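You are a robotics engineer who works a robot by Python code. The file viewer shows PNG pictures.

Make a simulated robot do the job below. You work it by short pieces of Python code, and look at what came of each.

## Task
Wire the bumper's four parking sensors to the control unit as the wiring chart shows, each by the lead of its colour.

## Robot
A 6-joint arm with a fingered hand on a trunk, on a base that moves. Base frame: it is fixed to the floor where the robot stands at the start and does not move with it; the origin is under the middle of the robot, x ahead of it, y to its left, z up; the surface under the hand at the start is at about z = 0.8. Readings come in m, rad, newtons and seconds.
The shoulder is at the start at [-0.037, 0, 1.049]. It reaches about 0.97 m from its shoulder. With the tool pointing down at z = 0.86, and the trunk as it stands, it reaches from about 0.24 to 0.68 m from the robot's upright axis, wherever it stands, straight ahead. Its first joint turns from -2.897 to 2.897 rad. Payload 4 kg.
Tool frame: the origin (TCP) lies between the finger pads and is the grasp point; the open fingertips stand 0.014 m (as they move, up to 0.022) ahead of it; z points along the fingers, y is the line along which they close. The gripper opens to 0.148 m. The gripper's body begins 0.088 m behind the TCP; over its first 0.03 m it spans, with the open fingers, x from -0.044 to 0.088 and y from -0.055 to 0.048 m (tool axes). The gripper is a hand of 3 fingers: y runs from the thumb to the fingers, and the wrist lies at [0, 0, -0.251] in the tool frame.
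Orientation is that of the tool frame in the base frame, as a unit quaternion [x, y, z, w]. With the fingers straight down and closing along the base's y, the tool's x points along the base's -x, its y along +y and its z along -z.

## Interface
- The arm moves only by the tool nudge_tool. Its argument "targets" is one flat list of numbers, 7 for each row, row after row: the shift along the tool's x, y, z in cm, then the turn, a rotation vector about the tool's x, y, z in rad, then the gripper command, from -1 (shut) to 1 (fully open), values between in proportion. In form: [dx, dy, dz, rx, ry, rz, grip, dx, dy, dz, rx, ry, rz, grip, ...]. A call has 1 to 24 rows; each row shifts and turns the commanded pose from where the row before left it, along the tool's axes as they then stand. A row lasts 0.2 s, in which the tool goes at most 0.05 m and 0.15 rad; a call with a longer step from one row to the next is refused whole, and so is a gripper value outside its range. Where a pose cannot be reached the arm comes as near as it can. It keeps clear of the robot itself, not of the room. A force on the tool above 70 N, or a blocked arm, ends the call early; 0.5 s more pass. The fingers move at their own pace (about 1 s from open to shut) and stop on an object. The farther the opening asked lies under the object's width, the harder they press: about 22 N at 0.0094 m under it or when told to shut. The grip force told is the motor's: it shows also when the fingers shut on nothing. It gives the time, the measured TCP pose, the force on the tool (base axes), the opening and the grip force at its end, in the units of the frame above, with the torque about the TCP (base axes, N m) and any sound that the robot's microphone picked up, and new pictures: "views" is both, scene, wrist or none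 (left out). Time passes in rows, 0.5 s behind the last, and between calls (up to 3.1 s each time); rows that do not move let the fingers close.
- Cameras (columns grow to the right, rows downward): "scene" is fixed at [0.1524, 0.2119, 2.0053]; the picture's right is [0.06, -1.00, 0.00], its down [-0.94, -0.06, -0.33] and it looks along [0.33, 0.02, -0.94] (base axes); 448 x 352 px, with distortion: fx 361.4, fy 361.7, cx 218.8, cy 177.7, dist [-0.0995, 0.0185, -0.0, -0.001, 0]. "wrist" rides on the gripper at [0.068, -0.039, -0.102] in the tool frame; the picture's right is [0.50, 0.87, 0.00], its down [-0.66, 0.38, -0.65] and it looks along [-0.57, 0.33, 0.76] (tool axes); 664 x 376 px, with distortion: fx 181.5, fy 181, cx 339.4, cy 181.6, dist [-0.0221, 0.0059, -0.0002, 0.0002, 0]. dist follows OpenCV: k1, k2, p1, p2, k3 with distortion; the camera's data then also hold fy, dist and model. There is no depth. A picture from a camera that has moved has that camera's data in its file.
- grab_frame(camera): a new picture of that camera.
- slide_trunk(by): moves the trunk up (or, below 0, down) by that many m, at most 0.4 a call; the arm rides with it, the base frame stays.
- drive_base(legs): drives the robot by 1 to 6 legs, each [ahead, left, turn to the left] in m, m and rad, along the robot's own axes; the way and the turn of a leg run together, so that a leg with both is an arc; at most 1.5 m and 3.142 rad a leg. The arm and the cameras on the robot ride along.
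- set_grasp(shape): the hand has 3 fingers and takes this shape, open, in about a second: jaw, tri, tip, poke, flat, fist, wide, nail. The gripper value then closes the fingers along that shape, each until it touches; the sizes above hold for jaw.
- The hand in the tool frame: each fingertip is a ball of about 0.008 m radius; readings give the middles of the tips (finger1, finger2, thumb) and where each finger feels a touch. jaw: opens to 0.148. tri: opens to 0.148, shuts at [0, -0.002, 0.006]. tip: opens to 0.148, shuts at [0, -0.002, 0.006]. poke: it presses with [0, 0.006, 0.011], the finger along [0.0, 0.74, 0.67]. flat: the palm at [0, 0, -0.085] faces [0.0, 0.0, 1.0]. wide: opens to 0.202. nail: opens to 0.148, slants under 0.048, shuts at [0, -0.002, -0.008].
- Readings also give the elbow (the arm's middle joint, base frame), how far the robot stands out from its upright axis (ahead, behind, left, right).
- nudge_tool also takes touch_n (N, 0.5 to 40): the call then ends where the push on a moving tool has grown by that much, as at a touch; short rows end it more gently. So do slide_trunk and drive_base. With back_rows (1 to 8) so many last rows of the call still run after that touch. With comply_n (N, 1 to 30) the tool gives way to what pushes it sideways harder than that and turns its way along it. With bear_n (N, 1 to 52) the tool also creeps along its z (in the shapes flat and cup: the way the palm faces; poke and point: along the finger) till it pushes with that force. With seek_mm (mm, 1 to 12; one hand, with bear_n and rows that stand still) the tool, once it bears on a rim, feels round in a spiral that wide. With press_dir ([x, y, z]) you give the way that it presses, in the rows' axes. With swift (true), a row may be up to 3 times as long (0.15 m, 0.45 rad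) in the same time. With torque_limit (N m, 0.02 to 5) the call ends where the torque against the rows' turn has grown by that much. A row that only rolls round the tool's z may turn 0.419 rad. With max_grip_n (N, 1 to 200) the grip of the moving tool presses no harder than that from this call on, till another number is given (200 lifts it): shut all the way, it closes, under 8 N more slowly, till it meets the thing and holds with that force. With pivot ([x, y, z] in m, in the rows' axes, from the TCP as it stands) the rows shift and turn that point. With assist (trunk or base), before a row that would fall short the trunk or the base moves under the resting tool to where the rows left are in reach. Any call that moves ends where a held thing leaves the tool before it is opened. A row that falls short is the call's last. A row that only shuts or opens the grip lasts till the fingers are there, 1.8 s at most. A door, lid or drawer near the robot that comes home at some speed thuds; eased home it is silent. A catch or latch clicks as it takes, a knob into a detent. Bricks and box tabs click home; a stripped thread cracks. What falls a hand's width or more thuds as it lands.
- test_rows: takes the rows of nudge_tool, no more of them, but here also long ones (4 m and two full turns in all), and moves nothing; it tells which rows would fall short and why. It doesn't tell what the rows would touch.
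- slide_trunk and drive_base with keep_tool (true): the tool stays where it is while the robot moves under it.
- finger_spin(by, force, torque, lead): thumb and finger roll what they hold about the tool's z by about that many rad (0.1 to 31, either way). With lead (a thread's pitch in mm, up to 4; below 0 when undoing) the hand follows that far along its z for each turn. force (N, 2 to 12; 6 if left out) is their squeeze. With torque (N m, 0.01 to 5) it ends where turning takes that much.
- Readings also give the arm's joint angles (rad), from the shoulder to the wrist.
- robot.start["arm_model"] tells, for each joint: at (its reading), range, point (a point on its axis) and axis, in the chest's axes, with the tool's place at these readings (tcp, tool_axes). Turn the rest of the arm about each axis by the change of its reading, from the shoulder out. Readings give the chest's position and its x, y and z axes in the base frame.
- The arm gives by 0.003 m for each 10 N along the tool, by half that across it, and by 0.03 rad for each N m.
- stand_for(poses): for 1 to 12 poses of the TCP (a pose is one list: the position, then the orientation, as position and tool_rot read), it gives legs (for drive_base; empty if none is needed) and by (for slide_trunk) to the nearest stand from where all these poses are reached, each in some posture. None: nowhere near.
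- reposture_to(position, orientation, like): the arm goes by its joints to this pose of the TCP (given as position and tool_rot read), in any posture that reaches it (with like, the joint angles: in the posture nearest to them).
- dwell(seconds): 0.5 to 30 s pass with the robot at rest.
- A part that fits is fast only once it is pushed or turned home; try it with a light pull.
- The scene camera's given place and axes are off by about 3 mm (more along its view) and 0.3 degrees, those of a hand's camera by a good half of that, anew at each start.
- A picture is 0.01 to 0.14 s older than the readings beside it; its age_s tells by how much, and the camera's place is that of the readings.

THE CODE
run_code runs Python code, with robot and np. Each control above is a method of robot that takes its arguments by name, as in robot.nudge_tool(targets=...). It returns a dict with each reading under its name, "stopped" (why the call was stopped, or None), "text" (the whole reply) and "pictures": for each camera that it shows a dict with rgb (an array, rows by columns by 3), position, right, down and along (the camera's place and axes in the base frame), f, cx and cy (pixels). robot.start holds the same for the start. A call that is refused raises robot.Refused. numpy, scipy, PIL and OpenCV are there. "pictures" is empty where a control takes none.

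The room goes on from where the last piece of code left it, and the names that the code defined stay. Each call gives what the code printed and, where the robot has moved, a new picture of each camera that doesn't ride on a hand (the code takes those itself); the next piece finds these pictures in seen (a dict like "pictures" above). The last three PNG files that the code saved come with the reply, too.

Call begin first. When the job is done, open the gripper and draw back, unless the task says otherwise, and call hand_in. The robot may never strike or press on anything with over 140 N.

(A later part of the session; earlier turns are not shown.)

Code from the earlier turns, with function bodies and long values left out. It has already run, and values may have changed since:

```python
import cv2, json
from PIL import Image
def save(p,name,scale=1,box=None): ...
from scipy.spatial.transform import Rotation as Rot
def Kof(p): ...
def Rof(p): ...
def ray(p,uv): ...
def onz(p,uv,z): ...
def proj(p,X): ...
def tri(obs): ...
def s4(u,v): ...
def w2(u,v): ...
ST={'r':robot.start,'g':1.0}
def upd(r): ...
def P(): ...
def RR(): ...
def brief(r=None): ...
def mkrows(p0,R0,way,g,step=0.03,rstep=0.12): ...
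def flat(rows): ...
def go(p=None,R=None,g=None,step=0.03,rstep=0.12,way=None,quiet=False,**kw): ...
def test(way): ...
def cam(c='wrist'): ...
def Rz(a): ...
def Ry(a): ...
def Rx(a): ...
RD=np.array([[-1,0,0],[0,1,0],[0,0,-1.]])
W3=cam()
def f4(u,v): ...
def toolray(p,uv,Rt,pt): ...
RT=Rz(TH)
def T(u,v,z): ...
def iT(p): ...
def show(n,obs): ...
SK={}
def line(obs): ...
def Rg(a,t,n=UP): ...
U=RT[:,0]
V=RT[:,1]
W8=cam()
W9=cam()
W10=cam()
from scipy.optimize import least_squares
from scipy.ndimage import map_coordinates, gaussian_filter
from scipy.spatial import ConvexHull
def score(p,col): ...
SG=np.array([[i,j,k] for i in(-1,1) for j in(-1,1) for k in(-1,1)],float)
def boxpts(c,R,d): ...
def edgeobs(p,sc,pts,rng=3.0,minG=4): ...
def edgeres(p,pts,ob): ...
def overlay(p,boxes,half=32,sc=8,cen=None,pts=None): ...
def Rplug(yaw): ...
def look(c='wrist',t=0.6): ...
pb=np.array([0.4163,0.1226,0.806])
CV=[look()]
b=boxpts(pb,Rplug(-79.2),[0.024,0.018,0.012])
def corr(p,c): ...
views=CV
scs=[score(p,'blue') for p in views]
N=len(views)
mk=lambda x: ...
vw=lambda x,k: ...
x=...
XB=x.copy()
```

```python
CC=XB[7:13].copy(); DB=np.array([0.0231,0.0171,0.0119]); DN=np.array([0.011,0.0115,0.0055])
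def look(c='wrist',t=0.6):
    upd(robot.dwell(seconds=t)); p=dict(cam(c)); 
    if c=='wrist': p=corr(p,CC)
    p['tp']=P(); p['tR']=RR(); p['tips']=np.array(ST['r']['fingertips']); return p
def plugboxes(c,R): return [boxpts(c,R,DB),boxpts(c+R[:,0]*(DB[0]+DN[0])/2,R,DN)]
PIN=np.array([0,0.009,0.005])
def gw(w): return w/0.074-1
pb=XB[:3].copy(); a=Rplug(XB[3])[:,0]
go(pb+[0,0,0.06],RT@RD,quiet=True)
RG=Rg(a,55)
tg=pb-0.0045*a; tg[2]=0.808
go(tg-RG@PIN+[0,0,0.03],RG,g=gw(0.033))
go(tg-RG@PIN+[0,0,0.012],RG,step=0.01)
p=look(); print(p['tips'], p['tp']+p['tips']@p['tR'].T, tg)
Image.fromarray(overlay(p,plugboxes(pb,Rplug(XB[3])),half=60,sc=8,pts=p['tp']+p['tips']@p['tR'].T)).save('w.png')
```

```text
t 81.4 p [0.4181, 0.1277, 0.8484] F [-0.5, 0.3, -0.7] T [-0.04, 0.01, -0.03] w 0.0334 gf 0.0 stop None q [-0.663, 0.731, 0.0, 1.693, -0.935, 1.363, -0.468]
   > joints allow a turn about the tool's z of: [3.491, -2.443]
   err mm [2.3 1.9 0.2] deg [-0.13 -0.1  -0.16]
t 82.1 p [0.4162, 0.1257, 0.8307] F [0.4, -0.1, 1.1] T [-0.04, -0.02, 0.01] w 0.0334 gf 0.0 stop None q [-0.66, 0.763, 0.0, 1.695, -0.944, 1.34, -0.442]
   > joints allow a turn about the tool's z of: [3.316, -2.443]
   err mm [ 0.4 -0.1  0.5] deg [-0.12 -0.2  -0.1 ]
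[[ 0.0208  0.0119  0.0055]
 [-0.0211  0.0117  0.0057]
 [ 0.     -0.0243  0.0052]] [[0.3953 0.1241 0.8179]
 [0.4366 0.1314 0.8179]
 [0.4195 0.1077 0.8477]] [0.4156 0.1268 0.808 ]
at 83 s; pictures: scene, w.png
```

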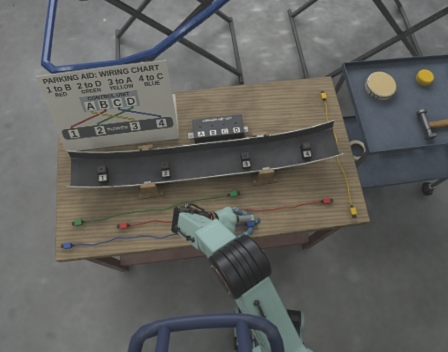

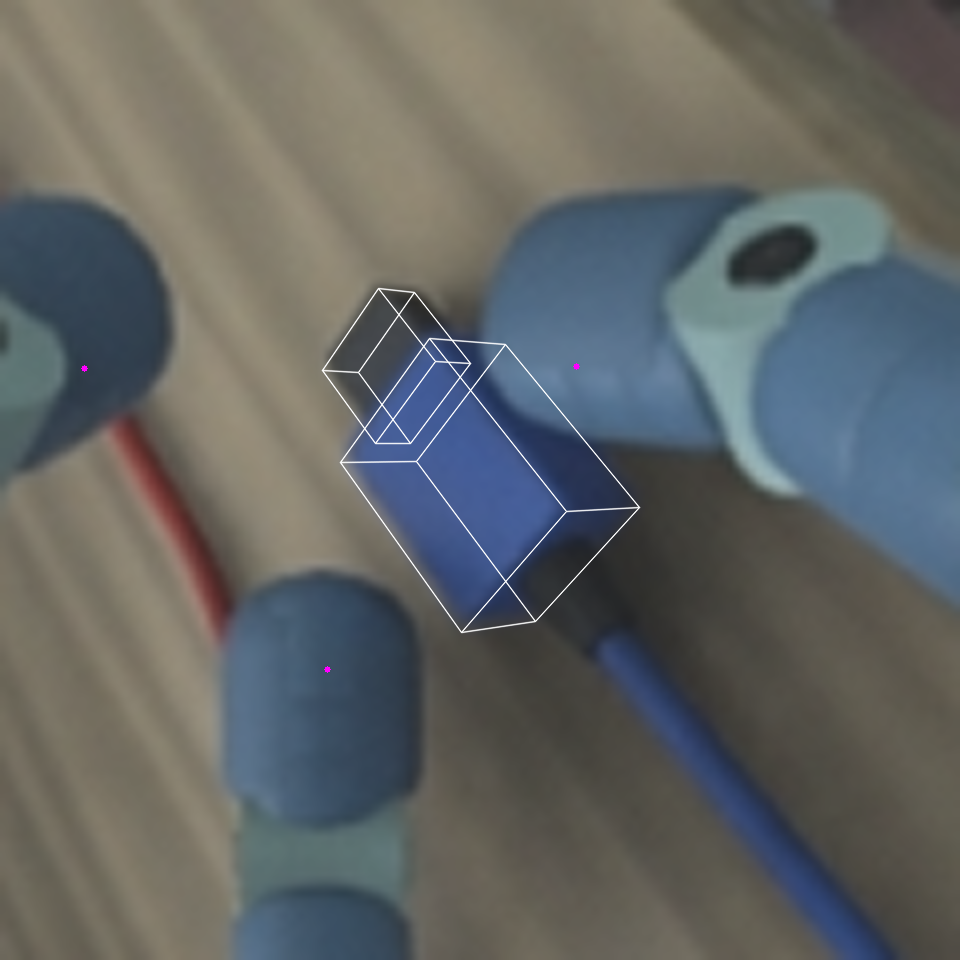

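```python
def tipsW(): return P()+np.array(ST['r']['fingertips'])@RR().T
r=go(P()+[0,0,-0.014],RG,step=0.002,touch_n=2.5)
p=look(); brief(); print(p['tips'], tipsW())
Image.fromarray(overlay(p,plugboxes(pb,Rplug(XB[3])),half=60,sc=8,pts=tipsW())).save('w.png')
```

```text
t 84.6 p [0.4144, 0.1248, 0.8211] F [0.9, -0.3, 2.6] T [0.01, 0.01, -0.03] w 0.0319 gf 0.1 stop stopped in row 7: the force on the tool changed by as much as was asked; the commanded pose now lies on the row's line, as far along as the tool got q [-0.658, 0.782, 0.0, 1.689, -0.948, 1.33, -0.429]
   > touch: [[0.0237, 0.0177, 0.0105], [-0.0244, 0.0191, 0.0112], -]
   > joints allow a turn about the tool's z of: [3.316, -2.443]
   > stopped in row 7: the force on the tool changed by as much as was asked; the commanded pose now lies on the row's line, as far along as the tool got
   err mm [-1.8 -0.8  4.3] deg [-0.04  0.06 -0.1 ]
t 85.2 p [0.4143, 0.1247, 0.8213] F [0.2, -0.8, 2.3] T [0.0, 0.04, 0.01] w 0.032 gf 0.1 stop None q [-0.658, 0.782, 0.0, 1.691, -0.948, 1.332, -0.429]
   > mean force: [0.01, -0.24, 3.07]
   > touch: [[0.0239, 0.0183, 0.0113], [-0.0238, 0.019, 0.011], -]
[[ 0.0215  0.0126  0.0064]
 [-0.0212  0.0116  0.0063]
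 [ 0.     -0.0243  0.0052]] [[0.3928 0.1228 0.8074]
 [0.4349 0.13   0.8081]
 [0.4176 0.1068 0.8382]]
at 85 s; pictures: scene, w.png
```

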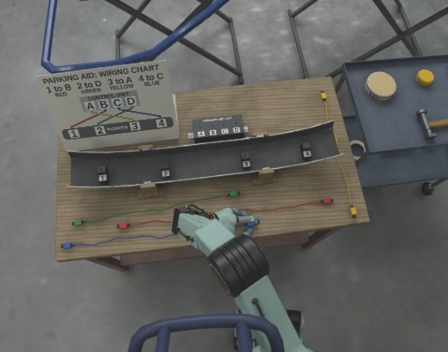

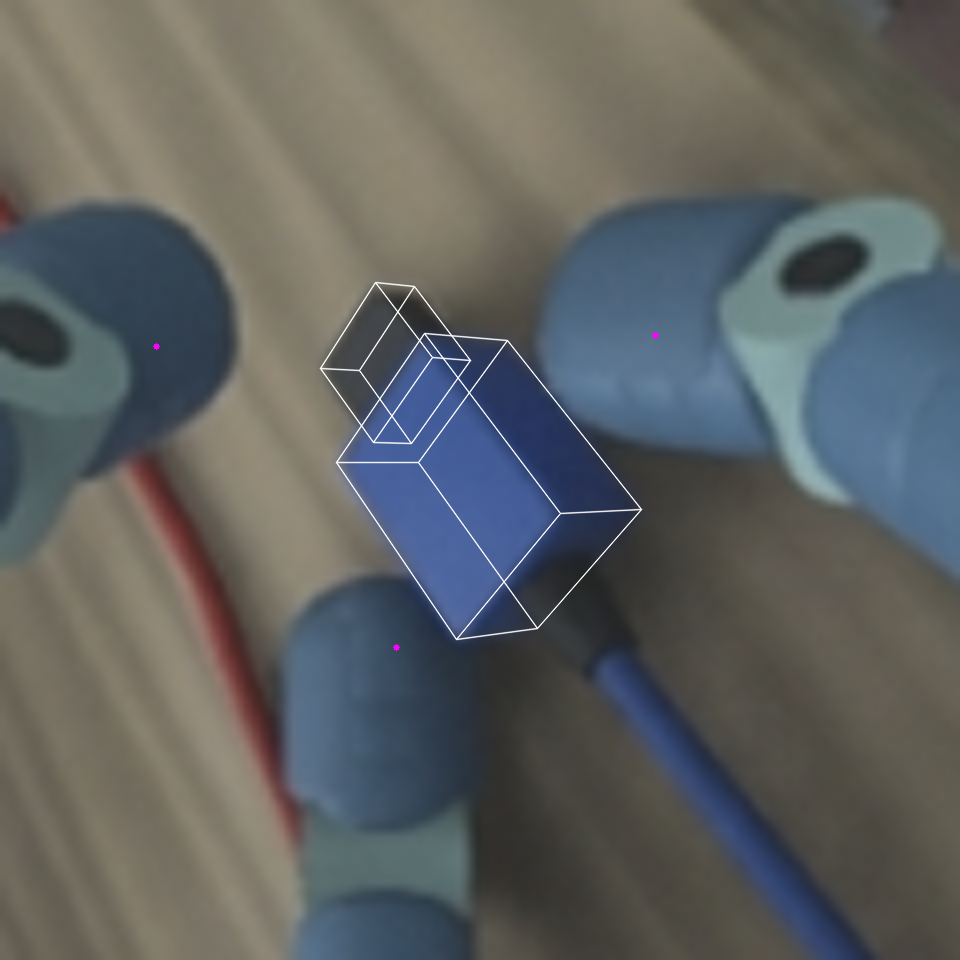

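```python
def rel(d=(0,0,0),g=None,n=1,still=0,quiet=False,**kw):
    if g is not None: ST['g']=g
    dt=RR().T@np.array(d,float)*100/n
    rows=[[*dt,0,0,0,ST['g']]]*n+[[0,0,0,0,0,0,ST['g']]]*still
    r=upd(robot.nudge_tool(targets=flat(rows),**kw))
    if not quiet: brief(r); print('   tips',r['fingertips'])
    return r
rel([0,0,-0.0015],g=gw(0.025),n=2,still=2,max_grip_n=12)
p1=look()
rel([0,0,-0.0007],g=gw(0.018),n=2,still=3)
p2=look()
Image.fromarray(np.hstack([overlay(p,plugboxes(pb,Rplug(XB[3])),half=50,sc=7,pts=p['tp']+p['tips']@p['tR'].T) for p in (p1,p2)])).save('w.png')
```

```text
t 86.6 p [0.4155, 0.1253, 0.8206] F [-0.4, -0.3, 4.3] T [-0.02, 0.0, 0.02] w 0.0239 gf 0.0 stop None q [-0.658, 0.785, 0.0, 1.689, -0.949, 1.33, -0.428]
   > mean force: [0.04, -0.74, 2.54]
   > touch: [[0.0205, 0.0172, 0.0112], [-0.0207, 0.0162, 0.0105], -]
   > joints allow a turn about the tool's z of: [3.316, -2.443]
   tips [[0.018, 0.0097, 0.0056], [-0.0182, 0.0107, 0.0058], [0.0001, -0.0202, 0.0059]]
t 88.8 p [0.4156, 0.1248, 0.8177] F [-0.2, -0.6, -0.4] T [-0.01, -0.02, -0.02] w 0.022 gf 8.7 stop stopped in row 4: the held thing left the tool; the commanded pose is now the measured one q [-0.656, 0.789, 0.0, 1.686, -0.949, 1.328, -0.429]
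   > mean force: [0.68, -0.55, -0.58]
   > touch: [[0.0083, 0.0037, 0.0036], [-0.0089, 0.0046, 0.0041], -]
   > joints allow a turn about the tool's z of: [3.316, -2.443]
   > stopped in row 4: the held thing left the tool; the commanded pose is now the measured one
   tips [[0.0138, 0.0037, 0.0045], [-0.015, 0.005, 0.0037], [-0.001, -0.0109, 0.002]]
at 89 s; pictures: scene, w.png
```

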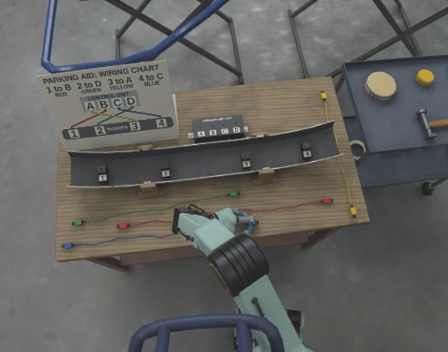

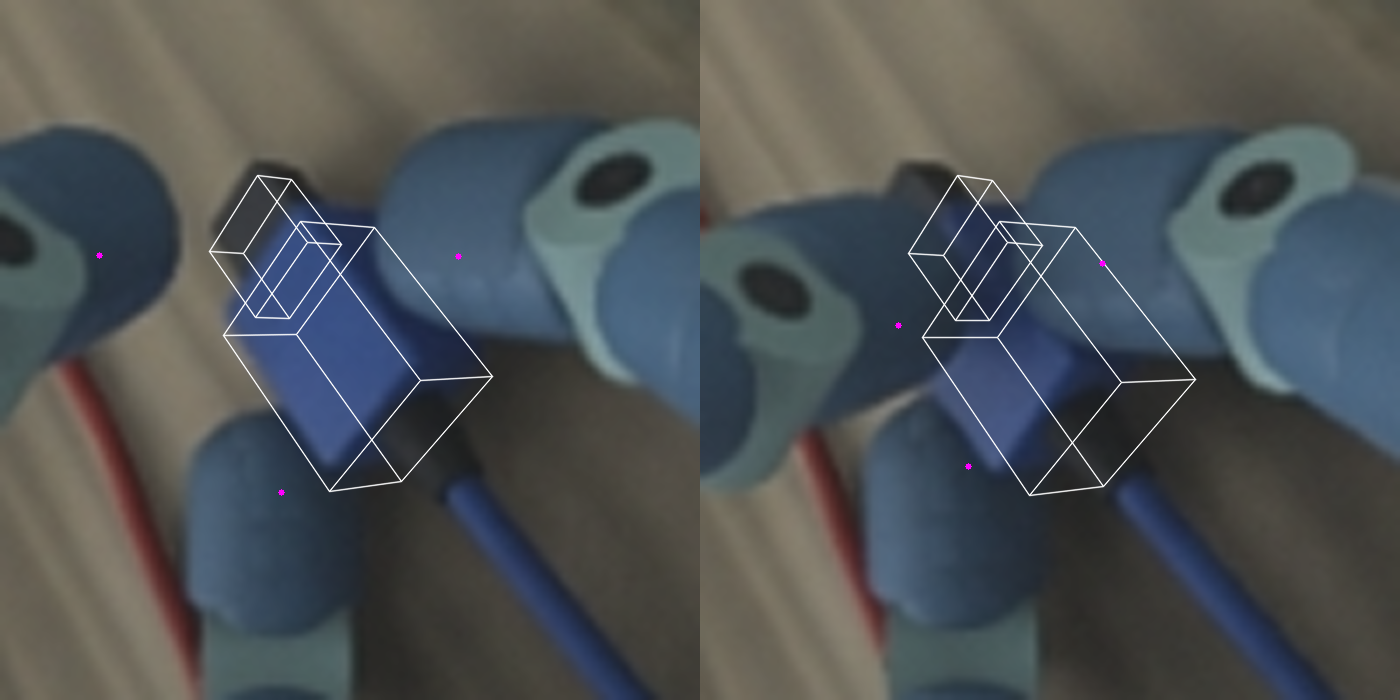

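```python
print(ST['r']['text'])
rel([0,0,0.02],n=4,still=2)
p3=look(); brief(); print(p3['tips'])
save(p3,'w.png',8,(280,110,420,220))
```

```text
t: 89.4
position: [0.4156, 0.1248, 0.8177]
tool_rot: [-0.08, 0.883, -0.46, 0.042]
wrist_force: [-0.3, 0.0, 0.9]
mean force: [-0.04, -0.01, 0.05]
wrist_torque: [0.01, -0.01, 0.04]
width: 0.0215
grasp_force: 8.9
shape: tip
fingertips: [[0.0138, 0.0037, 0.0045], [-0.015, 0.005, 0.0037], [-0.001, -0.0109, 0.002]]
touch: [[0.0088, 0.0041, 0.0039], [-0.0088, 0.0046, 0.0039], -]
joint angles: [-0.656, 0.789, 0.0, 1.686, -0.949, 1.328, -0.429]
elbow: [0.232, 0.1784, 1.2418]
trunk travel left (down, up): [-0.201, 0.116]
robot x, y, heading: [-0.001, 0.0034, -0.003]
stands out: [0.466, 0.309, 0.384, 0.26]
chest position: [-0.0672, -0.0001, 1.0547]
chest axes: [[0.9839, 0.0, -0.1786], [0.0, 1.0, 0.0], [0.1786, 0.0, 0.9839]]
t 90.7 p [0.4151, 0.125, 0.8385] F [-0.3, 0.2, -0.1] T [-0.03, 0.0, 0.04] w 0.0215 gf 8.4 stop None q [-0.661, 0.745, 0.0, 1.7, -0.941, 1.347, -0.45]
   > mean force: [0.27, 0.21, -0.23]
   > touch: [[0.0084, 0.0037, 0.004], [-0.0089, 0.0043, 0.0046], -]
   > joints allow a turn about the tool's z of: [3.316, -2.443]
   tips [[0.0138, 0.0037, 0.0045], [-0.015, 0.005, 0.0037], [-0.001, -0.0109, 0.002]]
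t 91.3 p [0.4151, 0.1249, 0.8383] F [-0.2, 0.8, 1.1] T [-0.02, 0.01, -0.02] w 0.0215 gf 8.4 stop None q [-0.661, 0.747, 0.0, 1.7, -0.941, 1.347, -0.45]
   > mean force: [0.16, -0.07, 0.01]
   > touch: [[0.009, 0.0041, 0.004], [-0.0086, 0.0051, 0.004], -]
[[ 0.0138  0.0037  0.0045]
 [-0.015   0.005   0.0037]
 [-0.001  -0.0109  0.002 ]]
at 91 s; pictures: scene, w.png
```

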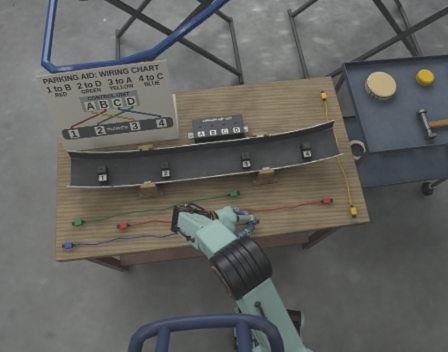

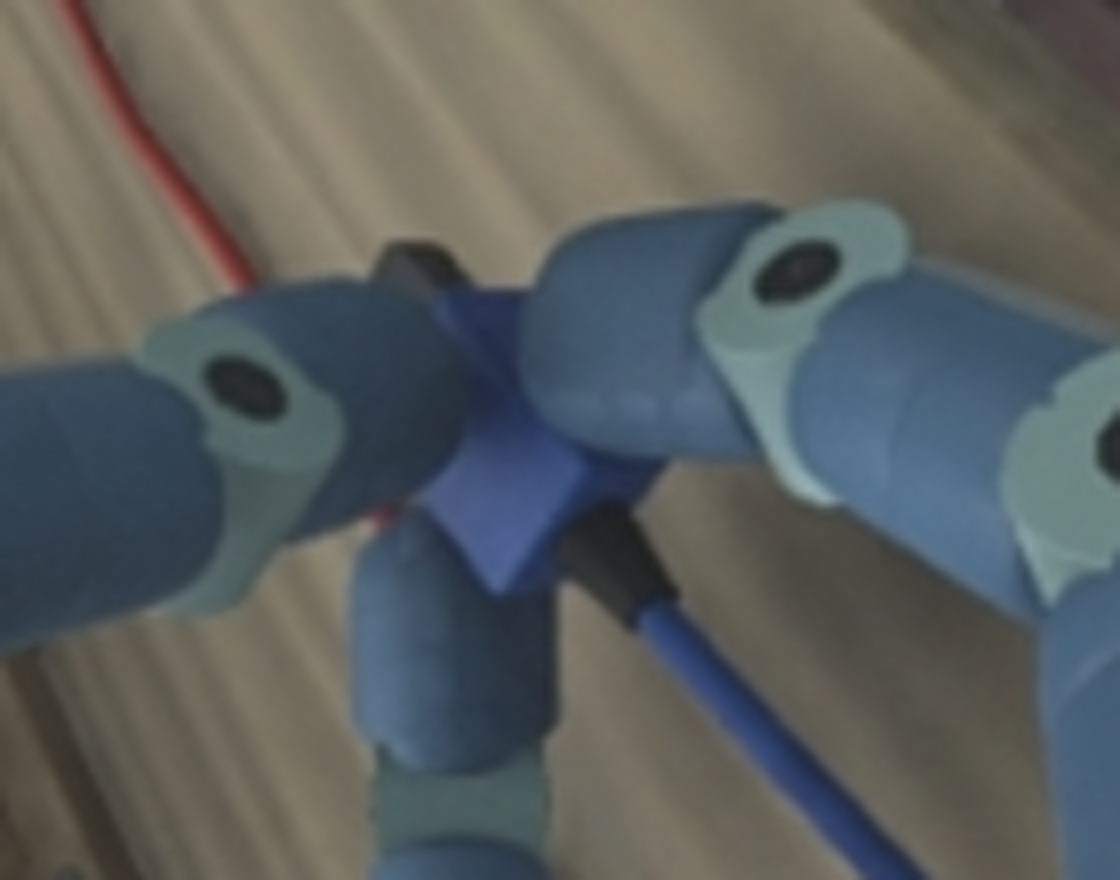

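```python
# camera in the tool frame
rawp=np.mean([p['tR'].T@(p['position']-p['tp']) for p in CV],0)
M=np.mean([Rof(p)@p['tR'] for p in CV],0)
print(rawp,M)
CT=dict(CV[0]);CT['position']=np.array([0.0675,-0.039,-0.102]);CT['right'],CT['down'],CT['along']=M;CT=corr(CT,CC)
def intool(p):
    q=dict(CT);q['rgb']=p['rgb'];return q
def campose(p):
    # tool pose as the camera's own reading gives it
    R=Rof(p).T@Rof(CT); return np.array(p['position'])-R@CT['position'],R
hl,hw,hh=DB/2; nl=hl+DN[0]; nw,nh=DN[1]/2,DN[2]/2
# plug frame: x nose, z top face (thumb side), y = z cross x ; camera side is -y
PT={'rtf':(-hl,hw,hh),'rtn':(-hl,-hw,hh),'rbn':(-hl,-hw,-hh),'ftn':(hl,-hw,hh),'fbn':(hl,-hw,-hh),'ftf':(hl,hw,hh),'ntn':(nl,-nw,nh),'nbn':(nl,-nw,-nh),'ntf':(nl,nw,nh),'boot':(-hl-0.0095,0,0),'rbf':(-hl,hw,-hh)}
def Rhand(t,rv=(0,0,0)):
    t=np.radians(t);a=np.array([0,-np.cos(t),np.sin(t)]);n=np.array([0,-np.sin(t),-np.cos(t)])
    return np.column_stack([a,np.cross(n,a),n])@Rot.from_rotvec(rv).as_matrix()
def zpx(u,v,box=(280,110),sc=8): return (box[0]+(u+.5)/sc-.5,box[1]+(v+.5)/sc-.5)
def handfit(p,pts,box=(280,110),sc=8,t0=55):
    q=intool(p);X=np.array([PT[k] for k in pts]);uv=np.array([zpx(*pts[k],box,sc) for k in pts]);xm=p['tips'][:2,0].mean()
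    def f(x):
        R=Rhand(x[3],(x[4],0,x[5]))
        return np.r_[(proj(q,x[:3]+X@R.T)-uv).ravel()/0.5,(x[0]-xm)/0.0006,x[4]/0.05,x[5]/0.05]
    r=least_squares(f,[0,0.003,0.008,t0,0,0],x_scale=[1e-3]*3+[1,.02,.02]);x=r.x
    print('center',x[:3]*1000,'t',x[3],'roll,yaw deg',np.degrees(x[4:]),'res',np.round(r.fun,1))
    return x[:3],Rhand(x[3],(x[4],0,x[5]))
print(Rhand(55))
HC,HRm=handfit(p3,{'rtf':(500,598),'rtn':(585,462),'rbn':(668,465),'ftn':(433,292),'ntn':(383,245),'nbn':(430,240),'boot':(655,612)})
Image.fromarray(overlay(intool(p3),plugboxes(HC,HRm),half=45,sc=10,pts=p3['tips'])).save('w.png')
print('pinch in plug frame',HRm.T@(p3['tips'][:2].mean(0)-HC)*1000,'thumb',HRm.T@(p3['tips'][2]-HC)*1000)
```

```text
[ 0.0673 -0.0389 -0.102 ] [[ 0.5002  0.8659  0.0006]
 [-0.6551  0.3789 -0.6537]
 [-0.5662  0.3266  0.7568]]
[[ 0.     -1.      0.    ]
 [-0.5736  0.     -0.8192]
 [ 0.8192  0.     -0.5736]]
center [-0.9318  2.7027  8.0377] t 51.923124917957836 roll,yaw deg [-2.3488  2.7265] res [-1.3  1.9  0.7  1.2  1.7 -2.3  0.8 -0.2  0.5 -0.7 -0.8  0.9 -1.5 -1.
 -0.6 -0.8  1. ]
pinch in plug frame [-4.1278 -0.1818  1.1212] thumb [ 3.6214 -0.6961 14.4185]
at 91 s; pictures: w.png
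```

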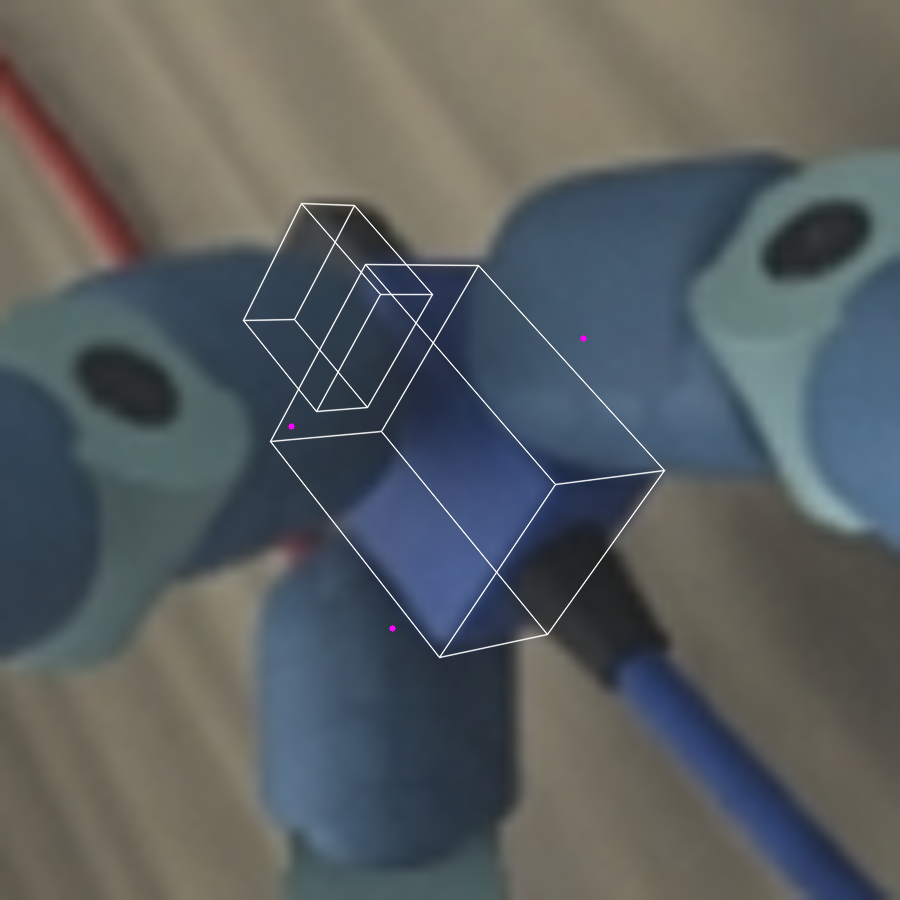

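```python
rel([0,0,-0.008],n=2,quiet=True)
rel(g=gw(0.014),n=1,still=4,max_grip_n=20)
p4=look(); brief(); print(p4['tips'])
save(p4,'w.png',8,(280,110,420,220))
```

```text
t 93.7 p [0.4152, 0.1252, 0.8306] F [-0.2, -1.0, 0.4] T [-0.03, 0.0, 0.0] w 0.0208 gf 15.6 stop None q [-0.66, 0.764, 0.0, 1.695, -0.944, 1.34, -0.442]
   > mean force: [-0.08, -0.06, 0.05]
   > touch: [[0.0076, 0.0017, 0.0032], [-0.0101, 0.0033, 0.0024], [0.0003, -0.0031, 0.0042]]
   > joints allow a turn about the tool's z of: [3.316, -2.443]
   tips [[0.0139, 0.002, 0.0032], [-0.0154, 0.0033, 0.003], [0.0001, -0.0069, -0.0004]]
t 94.3 p [0.4152, 0.1252, 0.8306] F [-0.1, -0.3, 1.2] T [0.01, -0.01, -0.01] w 0.0208 gf 15.8 stop None q [-0.66, 0.764, 0.0, 1.695, -0.944, 1.34, -0.442]
   > mean force: [-0.06, -0.2, 0.04]
   > touch: [[0.008, 0.0032, 0.0028], [-0.0106, 0.003, 0.0034], [-0.0004, -0.0024, 0.0043]]
[[ 0.0139  0.002   0.0032]
 [-0.0154  0.0033  0.003 ]
 [ 0.0001 -0.0069 -0.0004]]
at 94 s; pictures: scene, w.png
```

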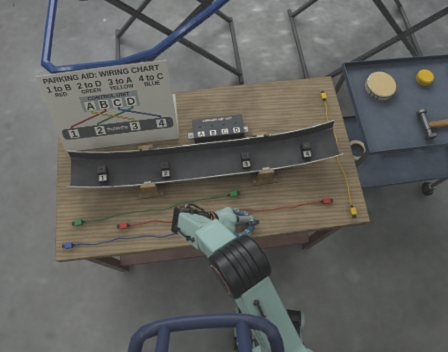

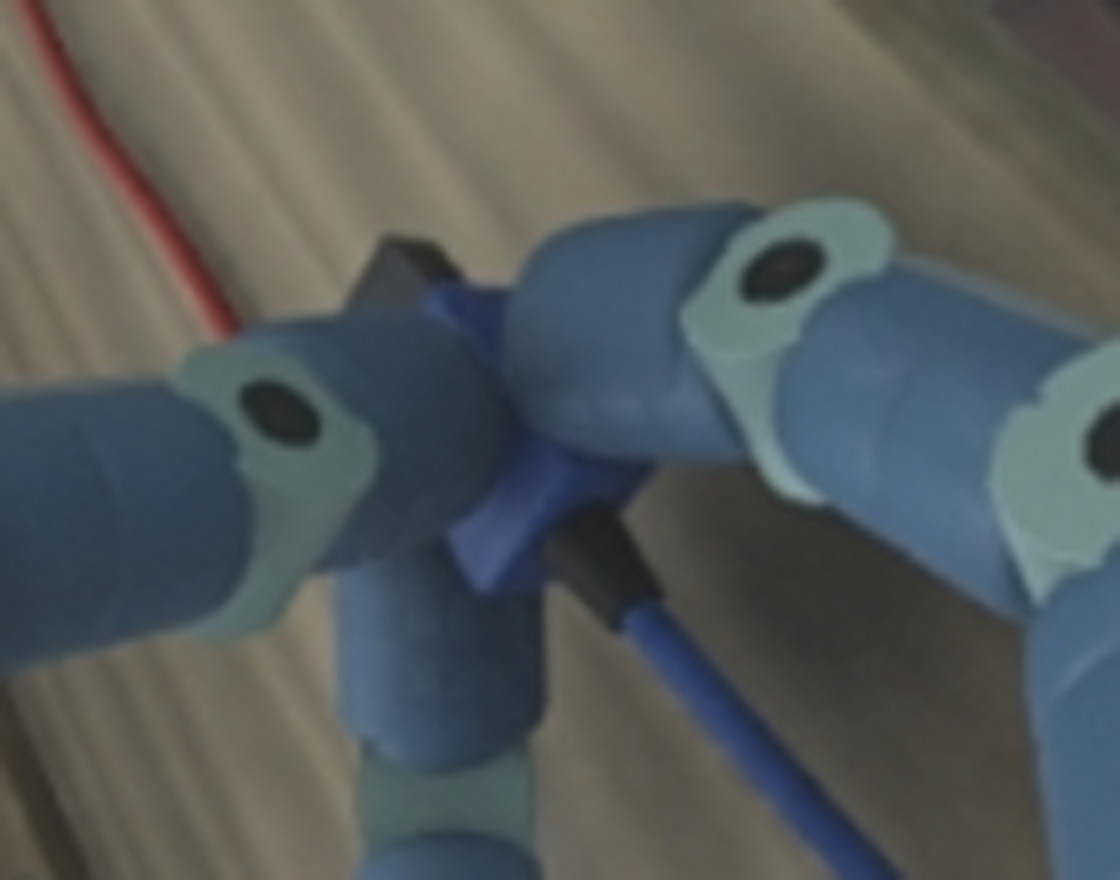

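```python
HC,HRm=handfit(p4,{'rtf':(483,598),'rtn':(572,458),'rbn':(660,462),'ftn':(428,285),'ntn':(383,236),'nbn':(430,238),'boot':(642,617)})
Image.fromarray(overlay(intool(p4),plugboxes(HC,HRm),half=45,sc=10,pts=p4['tips'])).save('w.png')
print('pinch in plug frame',HRm.T@(p4['tips'][:2].mean(0)-HC)*1000,'thumb',HRm.T@(p4['tips'][2]-HC)*1000)
```

```text
center [-0.5698  1.5916  7.2122] t 54.16984967684488 roll,yaw deg [-1.9472  2.1421] res [-0.8  1.2  0.7  1.4  1.6 -1.1  0.8 -0.   0.3  0.  -0.7  0.4 -2.  -1.8
  0.3 -0.7  0.7]
pinch in plug frame [-3.9451  0.2751  1.5568] thumb [-1.2322 -1.0093 11.3121]
at 94 s; pictures: w.png
```

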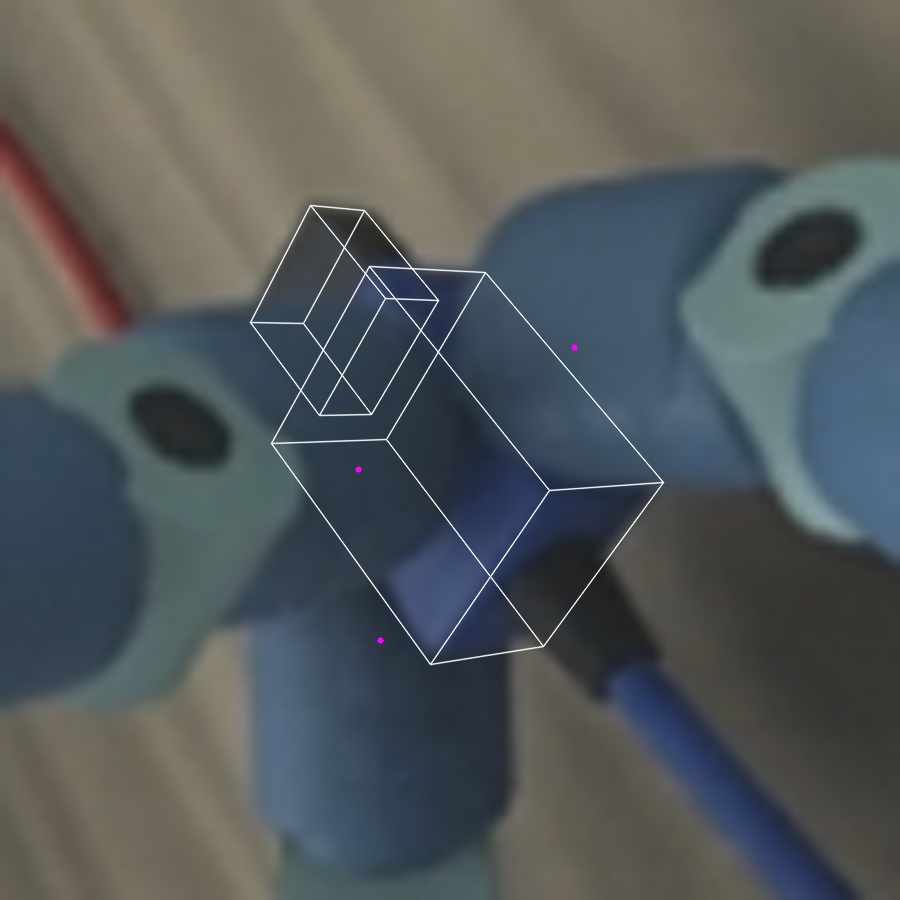

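```python
def Rins(a=(0,0,-1),n=None):
    a=np.array(a,float);a/=np.linalg.norm(a);n=-U if n is None else np.array(n,float);n=n-a*(a@n);n/=np.linalg.norm(n)
    return np.column_stack([a,np.cross(n,a),n])
def nosepose(X,Rp):
    R=Rp@HRm.T; return np.array(X)-R@(HC+HRm[:,0]*nl),R
def noseW(): return P()+RR()@(HC+HRm[:,0]*nl)
w=[(T(0.45,0.02,0.90),Rg(-V,40)),(T(0.50,-0.08,0.96),RT@Rz(-45)@RD),nosepose(T(0.58,-0.15,0.94),Rins())]
print(test(w))
go(way=w,step=0.015,rstep=0.1)
Q1=look(); save(Q1,'w.png',2)
```

```text
every row is in reach
fingertips at the last pose, as now bent (base frame): [[0.594, -0.026, 0.967], [0.599, -0.055, 0.967], [0.587, -0.041, 0.964]]
t 100.9 p [0.5922, -0.0419, 0.9677] F [-0.1, -0.1, -0.4] T [0.0, 0.0, 0.02] w 0.0211 gf 15.9 stop None q [0.157, 0.293, 0.0, 1.81, 0.745, 0.347, -0.929]
   > touch: [[0.0091, 0.0037, 0.0031], [-0.0086, 0.0032, 0.0028], [0.0001, -0.0022, 0.0045]]
   > joints allow a turn about the tool's z of: [3.84, -2.094]
   err mm [-0.1 -1.7  0.2] deg [ 0.09 -0.23  0.23]
at 102 s; pictures: scene, w.png
```

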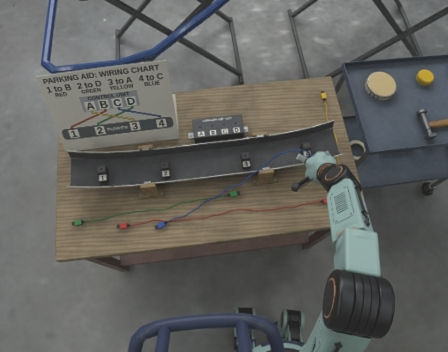

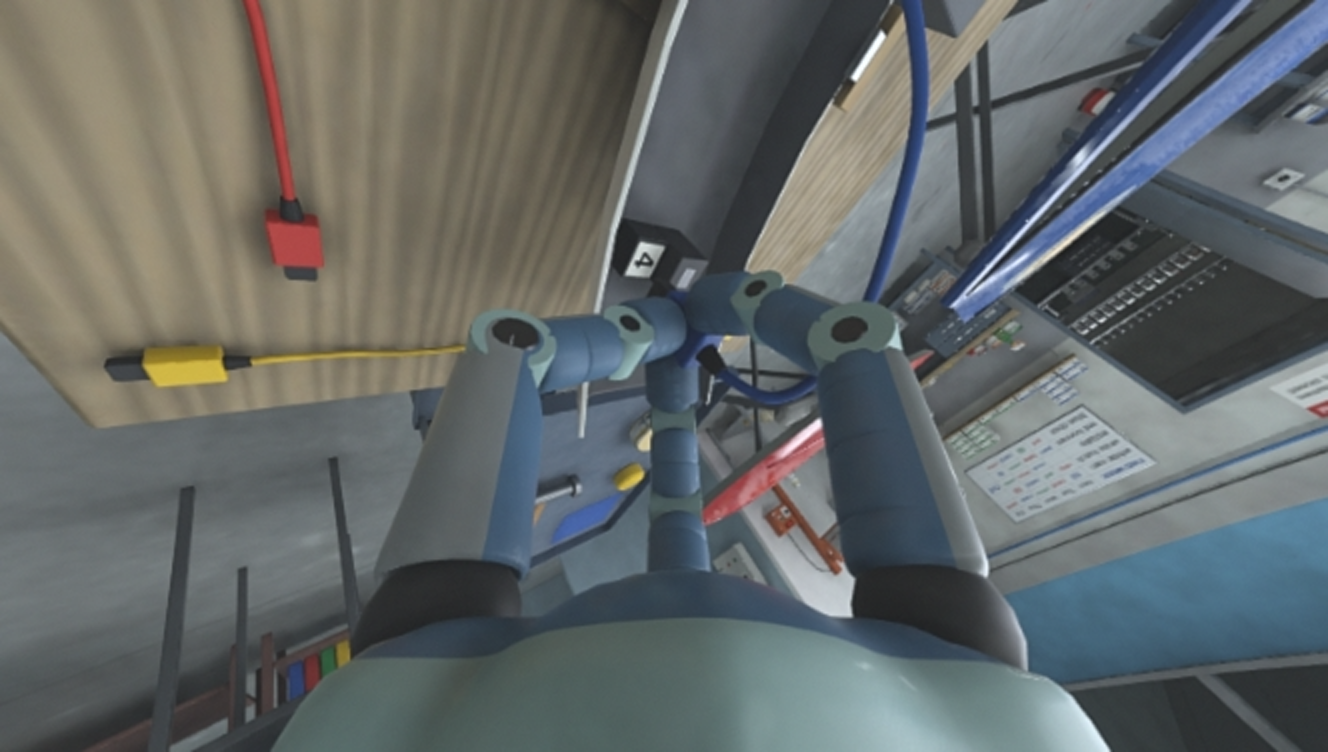

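```python
QS=[Q1]
for X,Rp in [(T(0.63,-0.205,0.925),Rins()),(T(0.665,-0.215,0.925),Rins()),(T(0.70,-0.25,0.95),Rins()),(T(0.66,-0.21,0.93),Rot.from_rotvec(V*np.radians(25)).as_matrix()@Rins())]:
    w=[nosepose(X,Rp)]; s=test(w)
    if not s.startswith('every'): print(s); continue
    go(way=w,step=0.012,rstep=0.08,quiet=True); QS.append(look()); print(ST['r']['mean force'],ST['r']['joint angles'])
c4=SK['4']
def crop(p,X,half=40,sc=8):
    uv=proj(p,X)[0];x0,y0=int(uv[0])-half,int(uv[1])-half
    im=cv2.copyMakeBorder(p['rgb'],300,300,300,300,0)[y0+300:y0+300+2*half,x0+300:x0+300+2*half]
    im=(255*(im/255.)**0.7).astype(np.uint8)
    return cv2.resize(im,None,fx=sc,fy=sc,interpolation=cv2.INTER_CUBIC),(x0,y0)
cs=[crop(p,c4) for p in QS[1:]];print([c[1] for c in cs])
Image.fromarray(np.vstack([np.hstack([c[0] for c in cs[:2]]),np.hstack([c[0] for c in cs[2:4]])])).save('w.png'); save(QS[-1],'w2.png',2)
```

```text
[0.12, 0.0, -0.12] [0.218, 0.463, 0.0, 1.56, 0.681, 0.44, -0.887]
[0.24, 0.19, -0.35] [0.211, 0.553, 0.0, 1.388, 0.567, 0.51, -0.759]
t 107.0 p [0.6873, -0.091, 0.9532] F [0.1, -0.1, 0.7] T [-0.03, 0.0, 0.01] w 0.0139 gf 0.0 stop stopped in row 1: the held thing left the tool; the commanded pose is now the measured one q [0.211, 0.553, 0.0, 1.388, 0.567, 0.508, -0.761]
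   > touch: [[0.0088, 0.0098, 0.0068], [-0.0094, 0.0085, 0.0077], -]
   > joints allow a turn about the tool's z of: [3.665, -2.269]
   > stopped in row 1: the held thing left the tool; the commanded pose is now the measured one
   err mm [-41.4  25.1 -24.3] deg [ 0.05  0.29 -0.27]
[-0.06, 0.31, -0.31] [0.211, 0.553, 0.0, 1.388, 0.567, 0.51, -0.759]
[-0.06, 0.1, 0.21] [0.14, 0.871, 0.0, 0.63, 0.098, 1.286, -0.293]
[(302, 57), (279, 34), (279, 34), (292, 49)]
at 110 s; pictures: scene, w.png, w2.png
```

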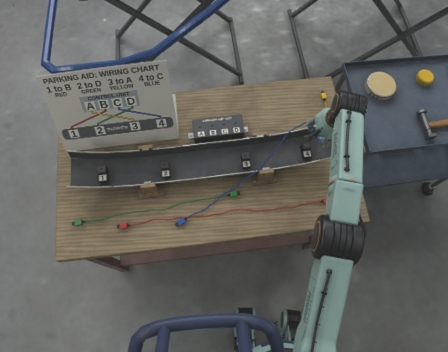

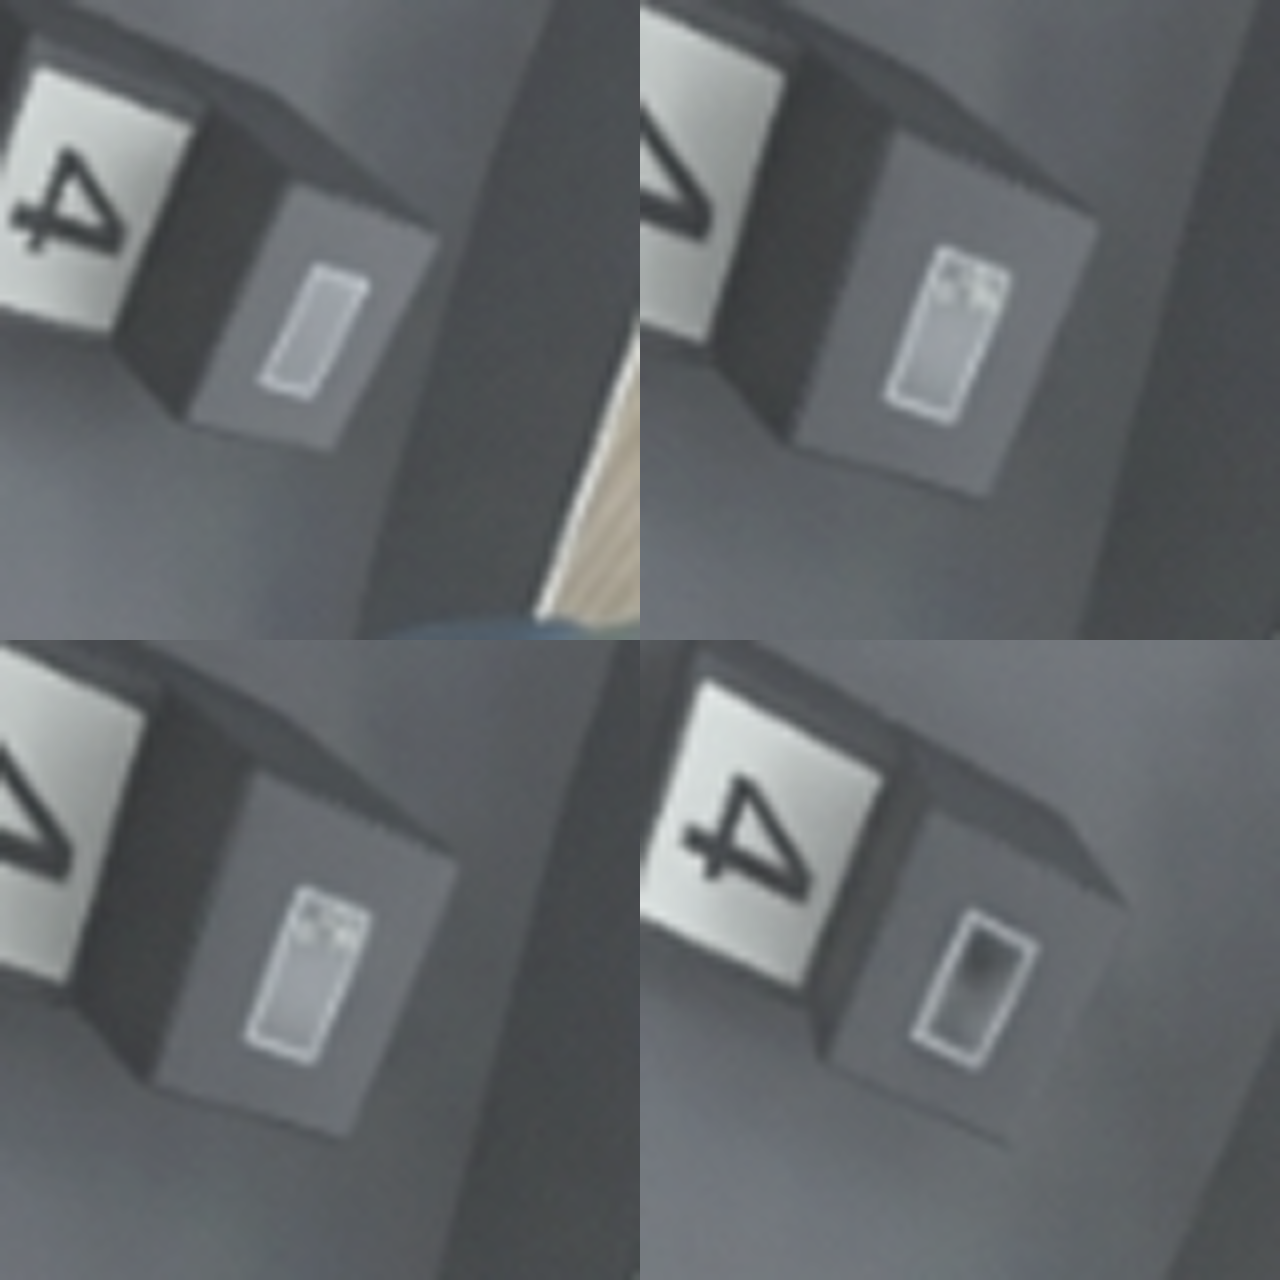

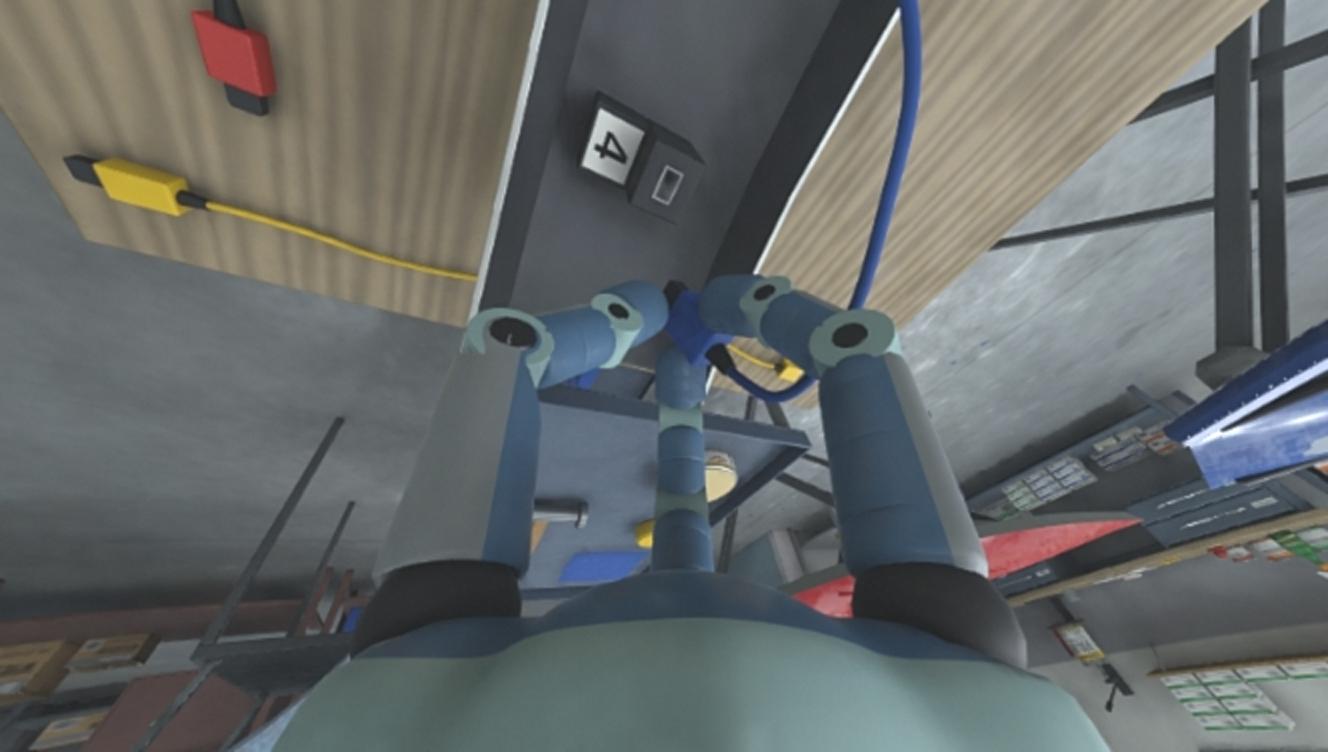

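```python
print(ST['r']['text'])
for p in QS: print(p['tips'].tolist())
Image.fromarray(np.hstack([cv2.resize(p['rgb'][125:205,305:385],None,fx=6,fy=6,interpolation=cv2.INTER_CUBIC) for p in (QS[0],QS[2],QS[4])])).save('w.png')
save(QS[-1],'w2.png',8,(280,110,420,220))
```

```text
t: 110.1
position: [0.6933, -0.0795, 0.9578]
tool_rot: [0.654, 0.751, 0.078, 0.055]
wrist_force: [-0.4, -0.1, -0.7]
mean force: [-0.06, 0.1, 0.21]
wrist_torque: [-0.04, 0.01, 0.0]
width: 0.014
grasp_force: 0.0
shape: tip
fingertips: [[0.0136, 0.0088, 0.0059], [-0.0143, 0.0081, 0.0053], [-0.0007, -0.0154, 0.0063]]
touch: [[0.0084, 0.0075, 0.0068], [-0.0089, 0.0078, 0.0056], -]
joint angles: [0.14, 0.871, 0.0, 0.63, 0.098, 1.286, -0.293]
elbow: [0.3037, -0.0427, 1.203]
trunk travel left (down, up): [-0.201, 0.116]
robot x, y, heading: [-0.001, 0.0034, -0.003]
stands out: [0.731, 0.309, 0.336, 0.26]
chest position: [-0.0673, -0.0001, 1.0547]
chest axes: [[0.9839, 0.0, -0.1785], [0.0, 1.0, 0.0], [0.1785, 0.0, 0.9839]]
[[0.013, 0.0026, 0.0035], [-0.0133, 0.0034, 0.0032], [0.0001, -0.0069, -0.0004]]
[[0.0141, 0.0022, 0.0041], [-0.0149, 0.0039, 0.0042], [0.0003, -0.0077, 0.0013]]
[[0.0155, 0.0038, 0.0064], [-0.0145, 0.0064, 0.0059], [-0.0002, -0.0116, 0.0037]]
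[[0.0155, 0.0074, 0.0066], [-0.0153, 0.0068, 0.0069], [-0.0007, -0.0154, 0.0063]]
[[0.0136, 0.0088, 0.0059], [-0.0143, 0.0081, 0.0053], [-0.0007, -0.0154, 0.0063]]
at 110 s; pictures: w.png, w2.png
```

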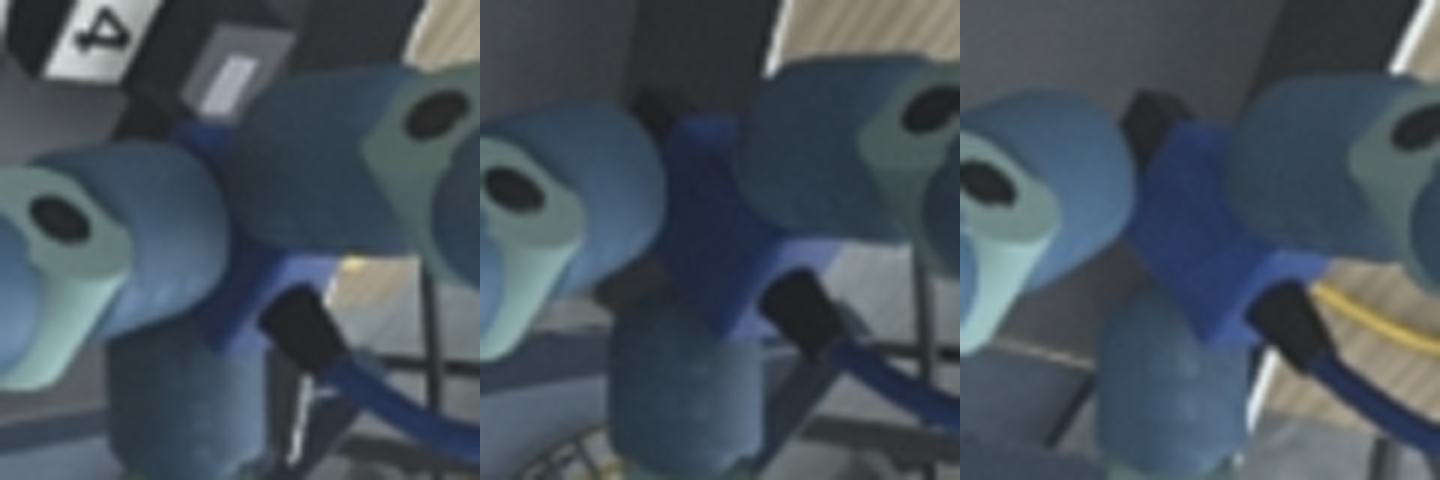

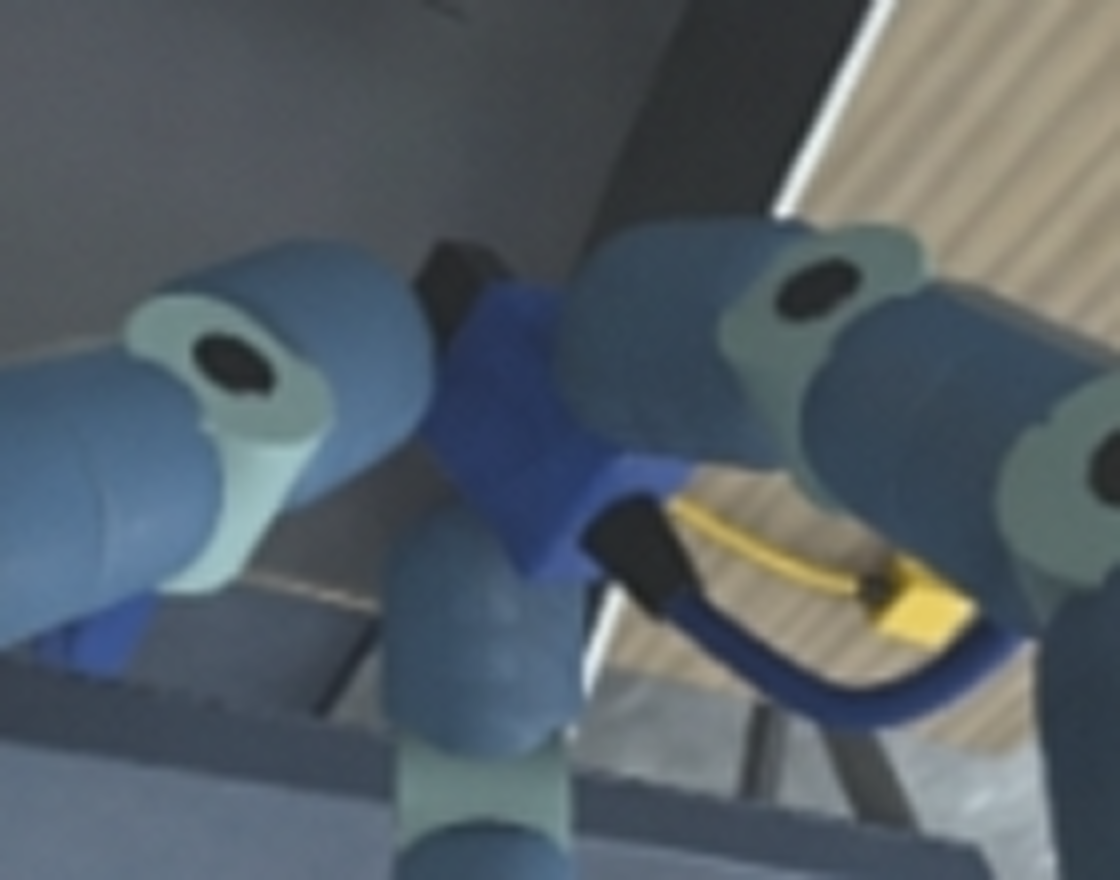

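```python
rel(g=gw(0.008),n=1,still=4,max_grip_n=16)
p5=look(t=2); brief(); print(p5['tips'])
p6=look(t=6); brief(); print(p6['tips'])
save(p6,'w.png',8,(280,110,420,220))
```

```text
t 112.1 p [0.6933, -0.0795, 0.9576] F [0.2, -0.4, 0.2] T [-0.04, 0.04, 0.01] w 0.0125 gf 11.0 stop None q [0.14, 0.871, 0.0, 0.632, 0.098, 1.286, -0.293]
   > mean force: [-0.05, 0.02, 0.07]
   > touch: [[0.0091, 0.0038, 0.0049], [-0.0094, 0.0027, 0.0061], [-0.0003, -0.0013, 0.0059]]
   > joints allow a turn about the tool's z of: [3.316, -2.618]
   tips [[0.0141, 0.0032, 0.0052], [-0.0138, 0.0025, 0.0046], [-0.0003, -0.006, 0.0023]]
t 114.1 p [0.6933, -0.0795, 0.9576] F [0.3, 0.4, -0.3] T [0.01, 0.02, -0.02] w 0.0124 gf 11.6 stop None q [0.14, 0.871, 0.0, 0.632, 0.098, 1.286, -0.293]
   > mean force: [0.02, 0.15, 0.23]
   > touch: [[0.0096, 0.0034, 0.0049], [-0.0093, 0.0033, 0.0058], [-0.0002, -0.0008, 0.0054]]
[[ 0.0141  0.0032  0.0052]
 [-0.0138  0.0025  0.0046]
 [-0.0003 -0.006   0.0023]]
t 120.1 p [0.6933, -0.0795, 0.9576] F [0.0, -0.2, 0.3] T [-0.02, -0.01, 0.01] w 0.0133 gf 11.9 stop None q [0.14, 0.871, 0.0, 0.632, 0.098, 1.286, -0.293]
   > mean force: [-0.05, 0.03, -0.03]
   > touch: [[0.0092, 0.0033, 0.0053], [-0.009, 0.0038, 0.0054], [-0.0003, -0.0002, 0.0048]]
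[[ 0.0141  0.0032  0.0052]
 [-0.0138  0.0025  0.0046]
 [-0.0003 -0.006   0.0023]]
at 120 s; pictures: scene, w.png
```

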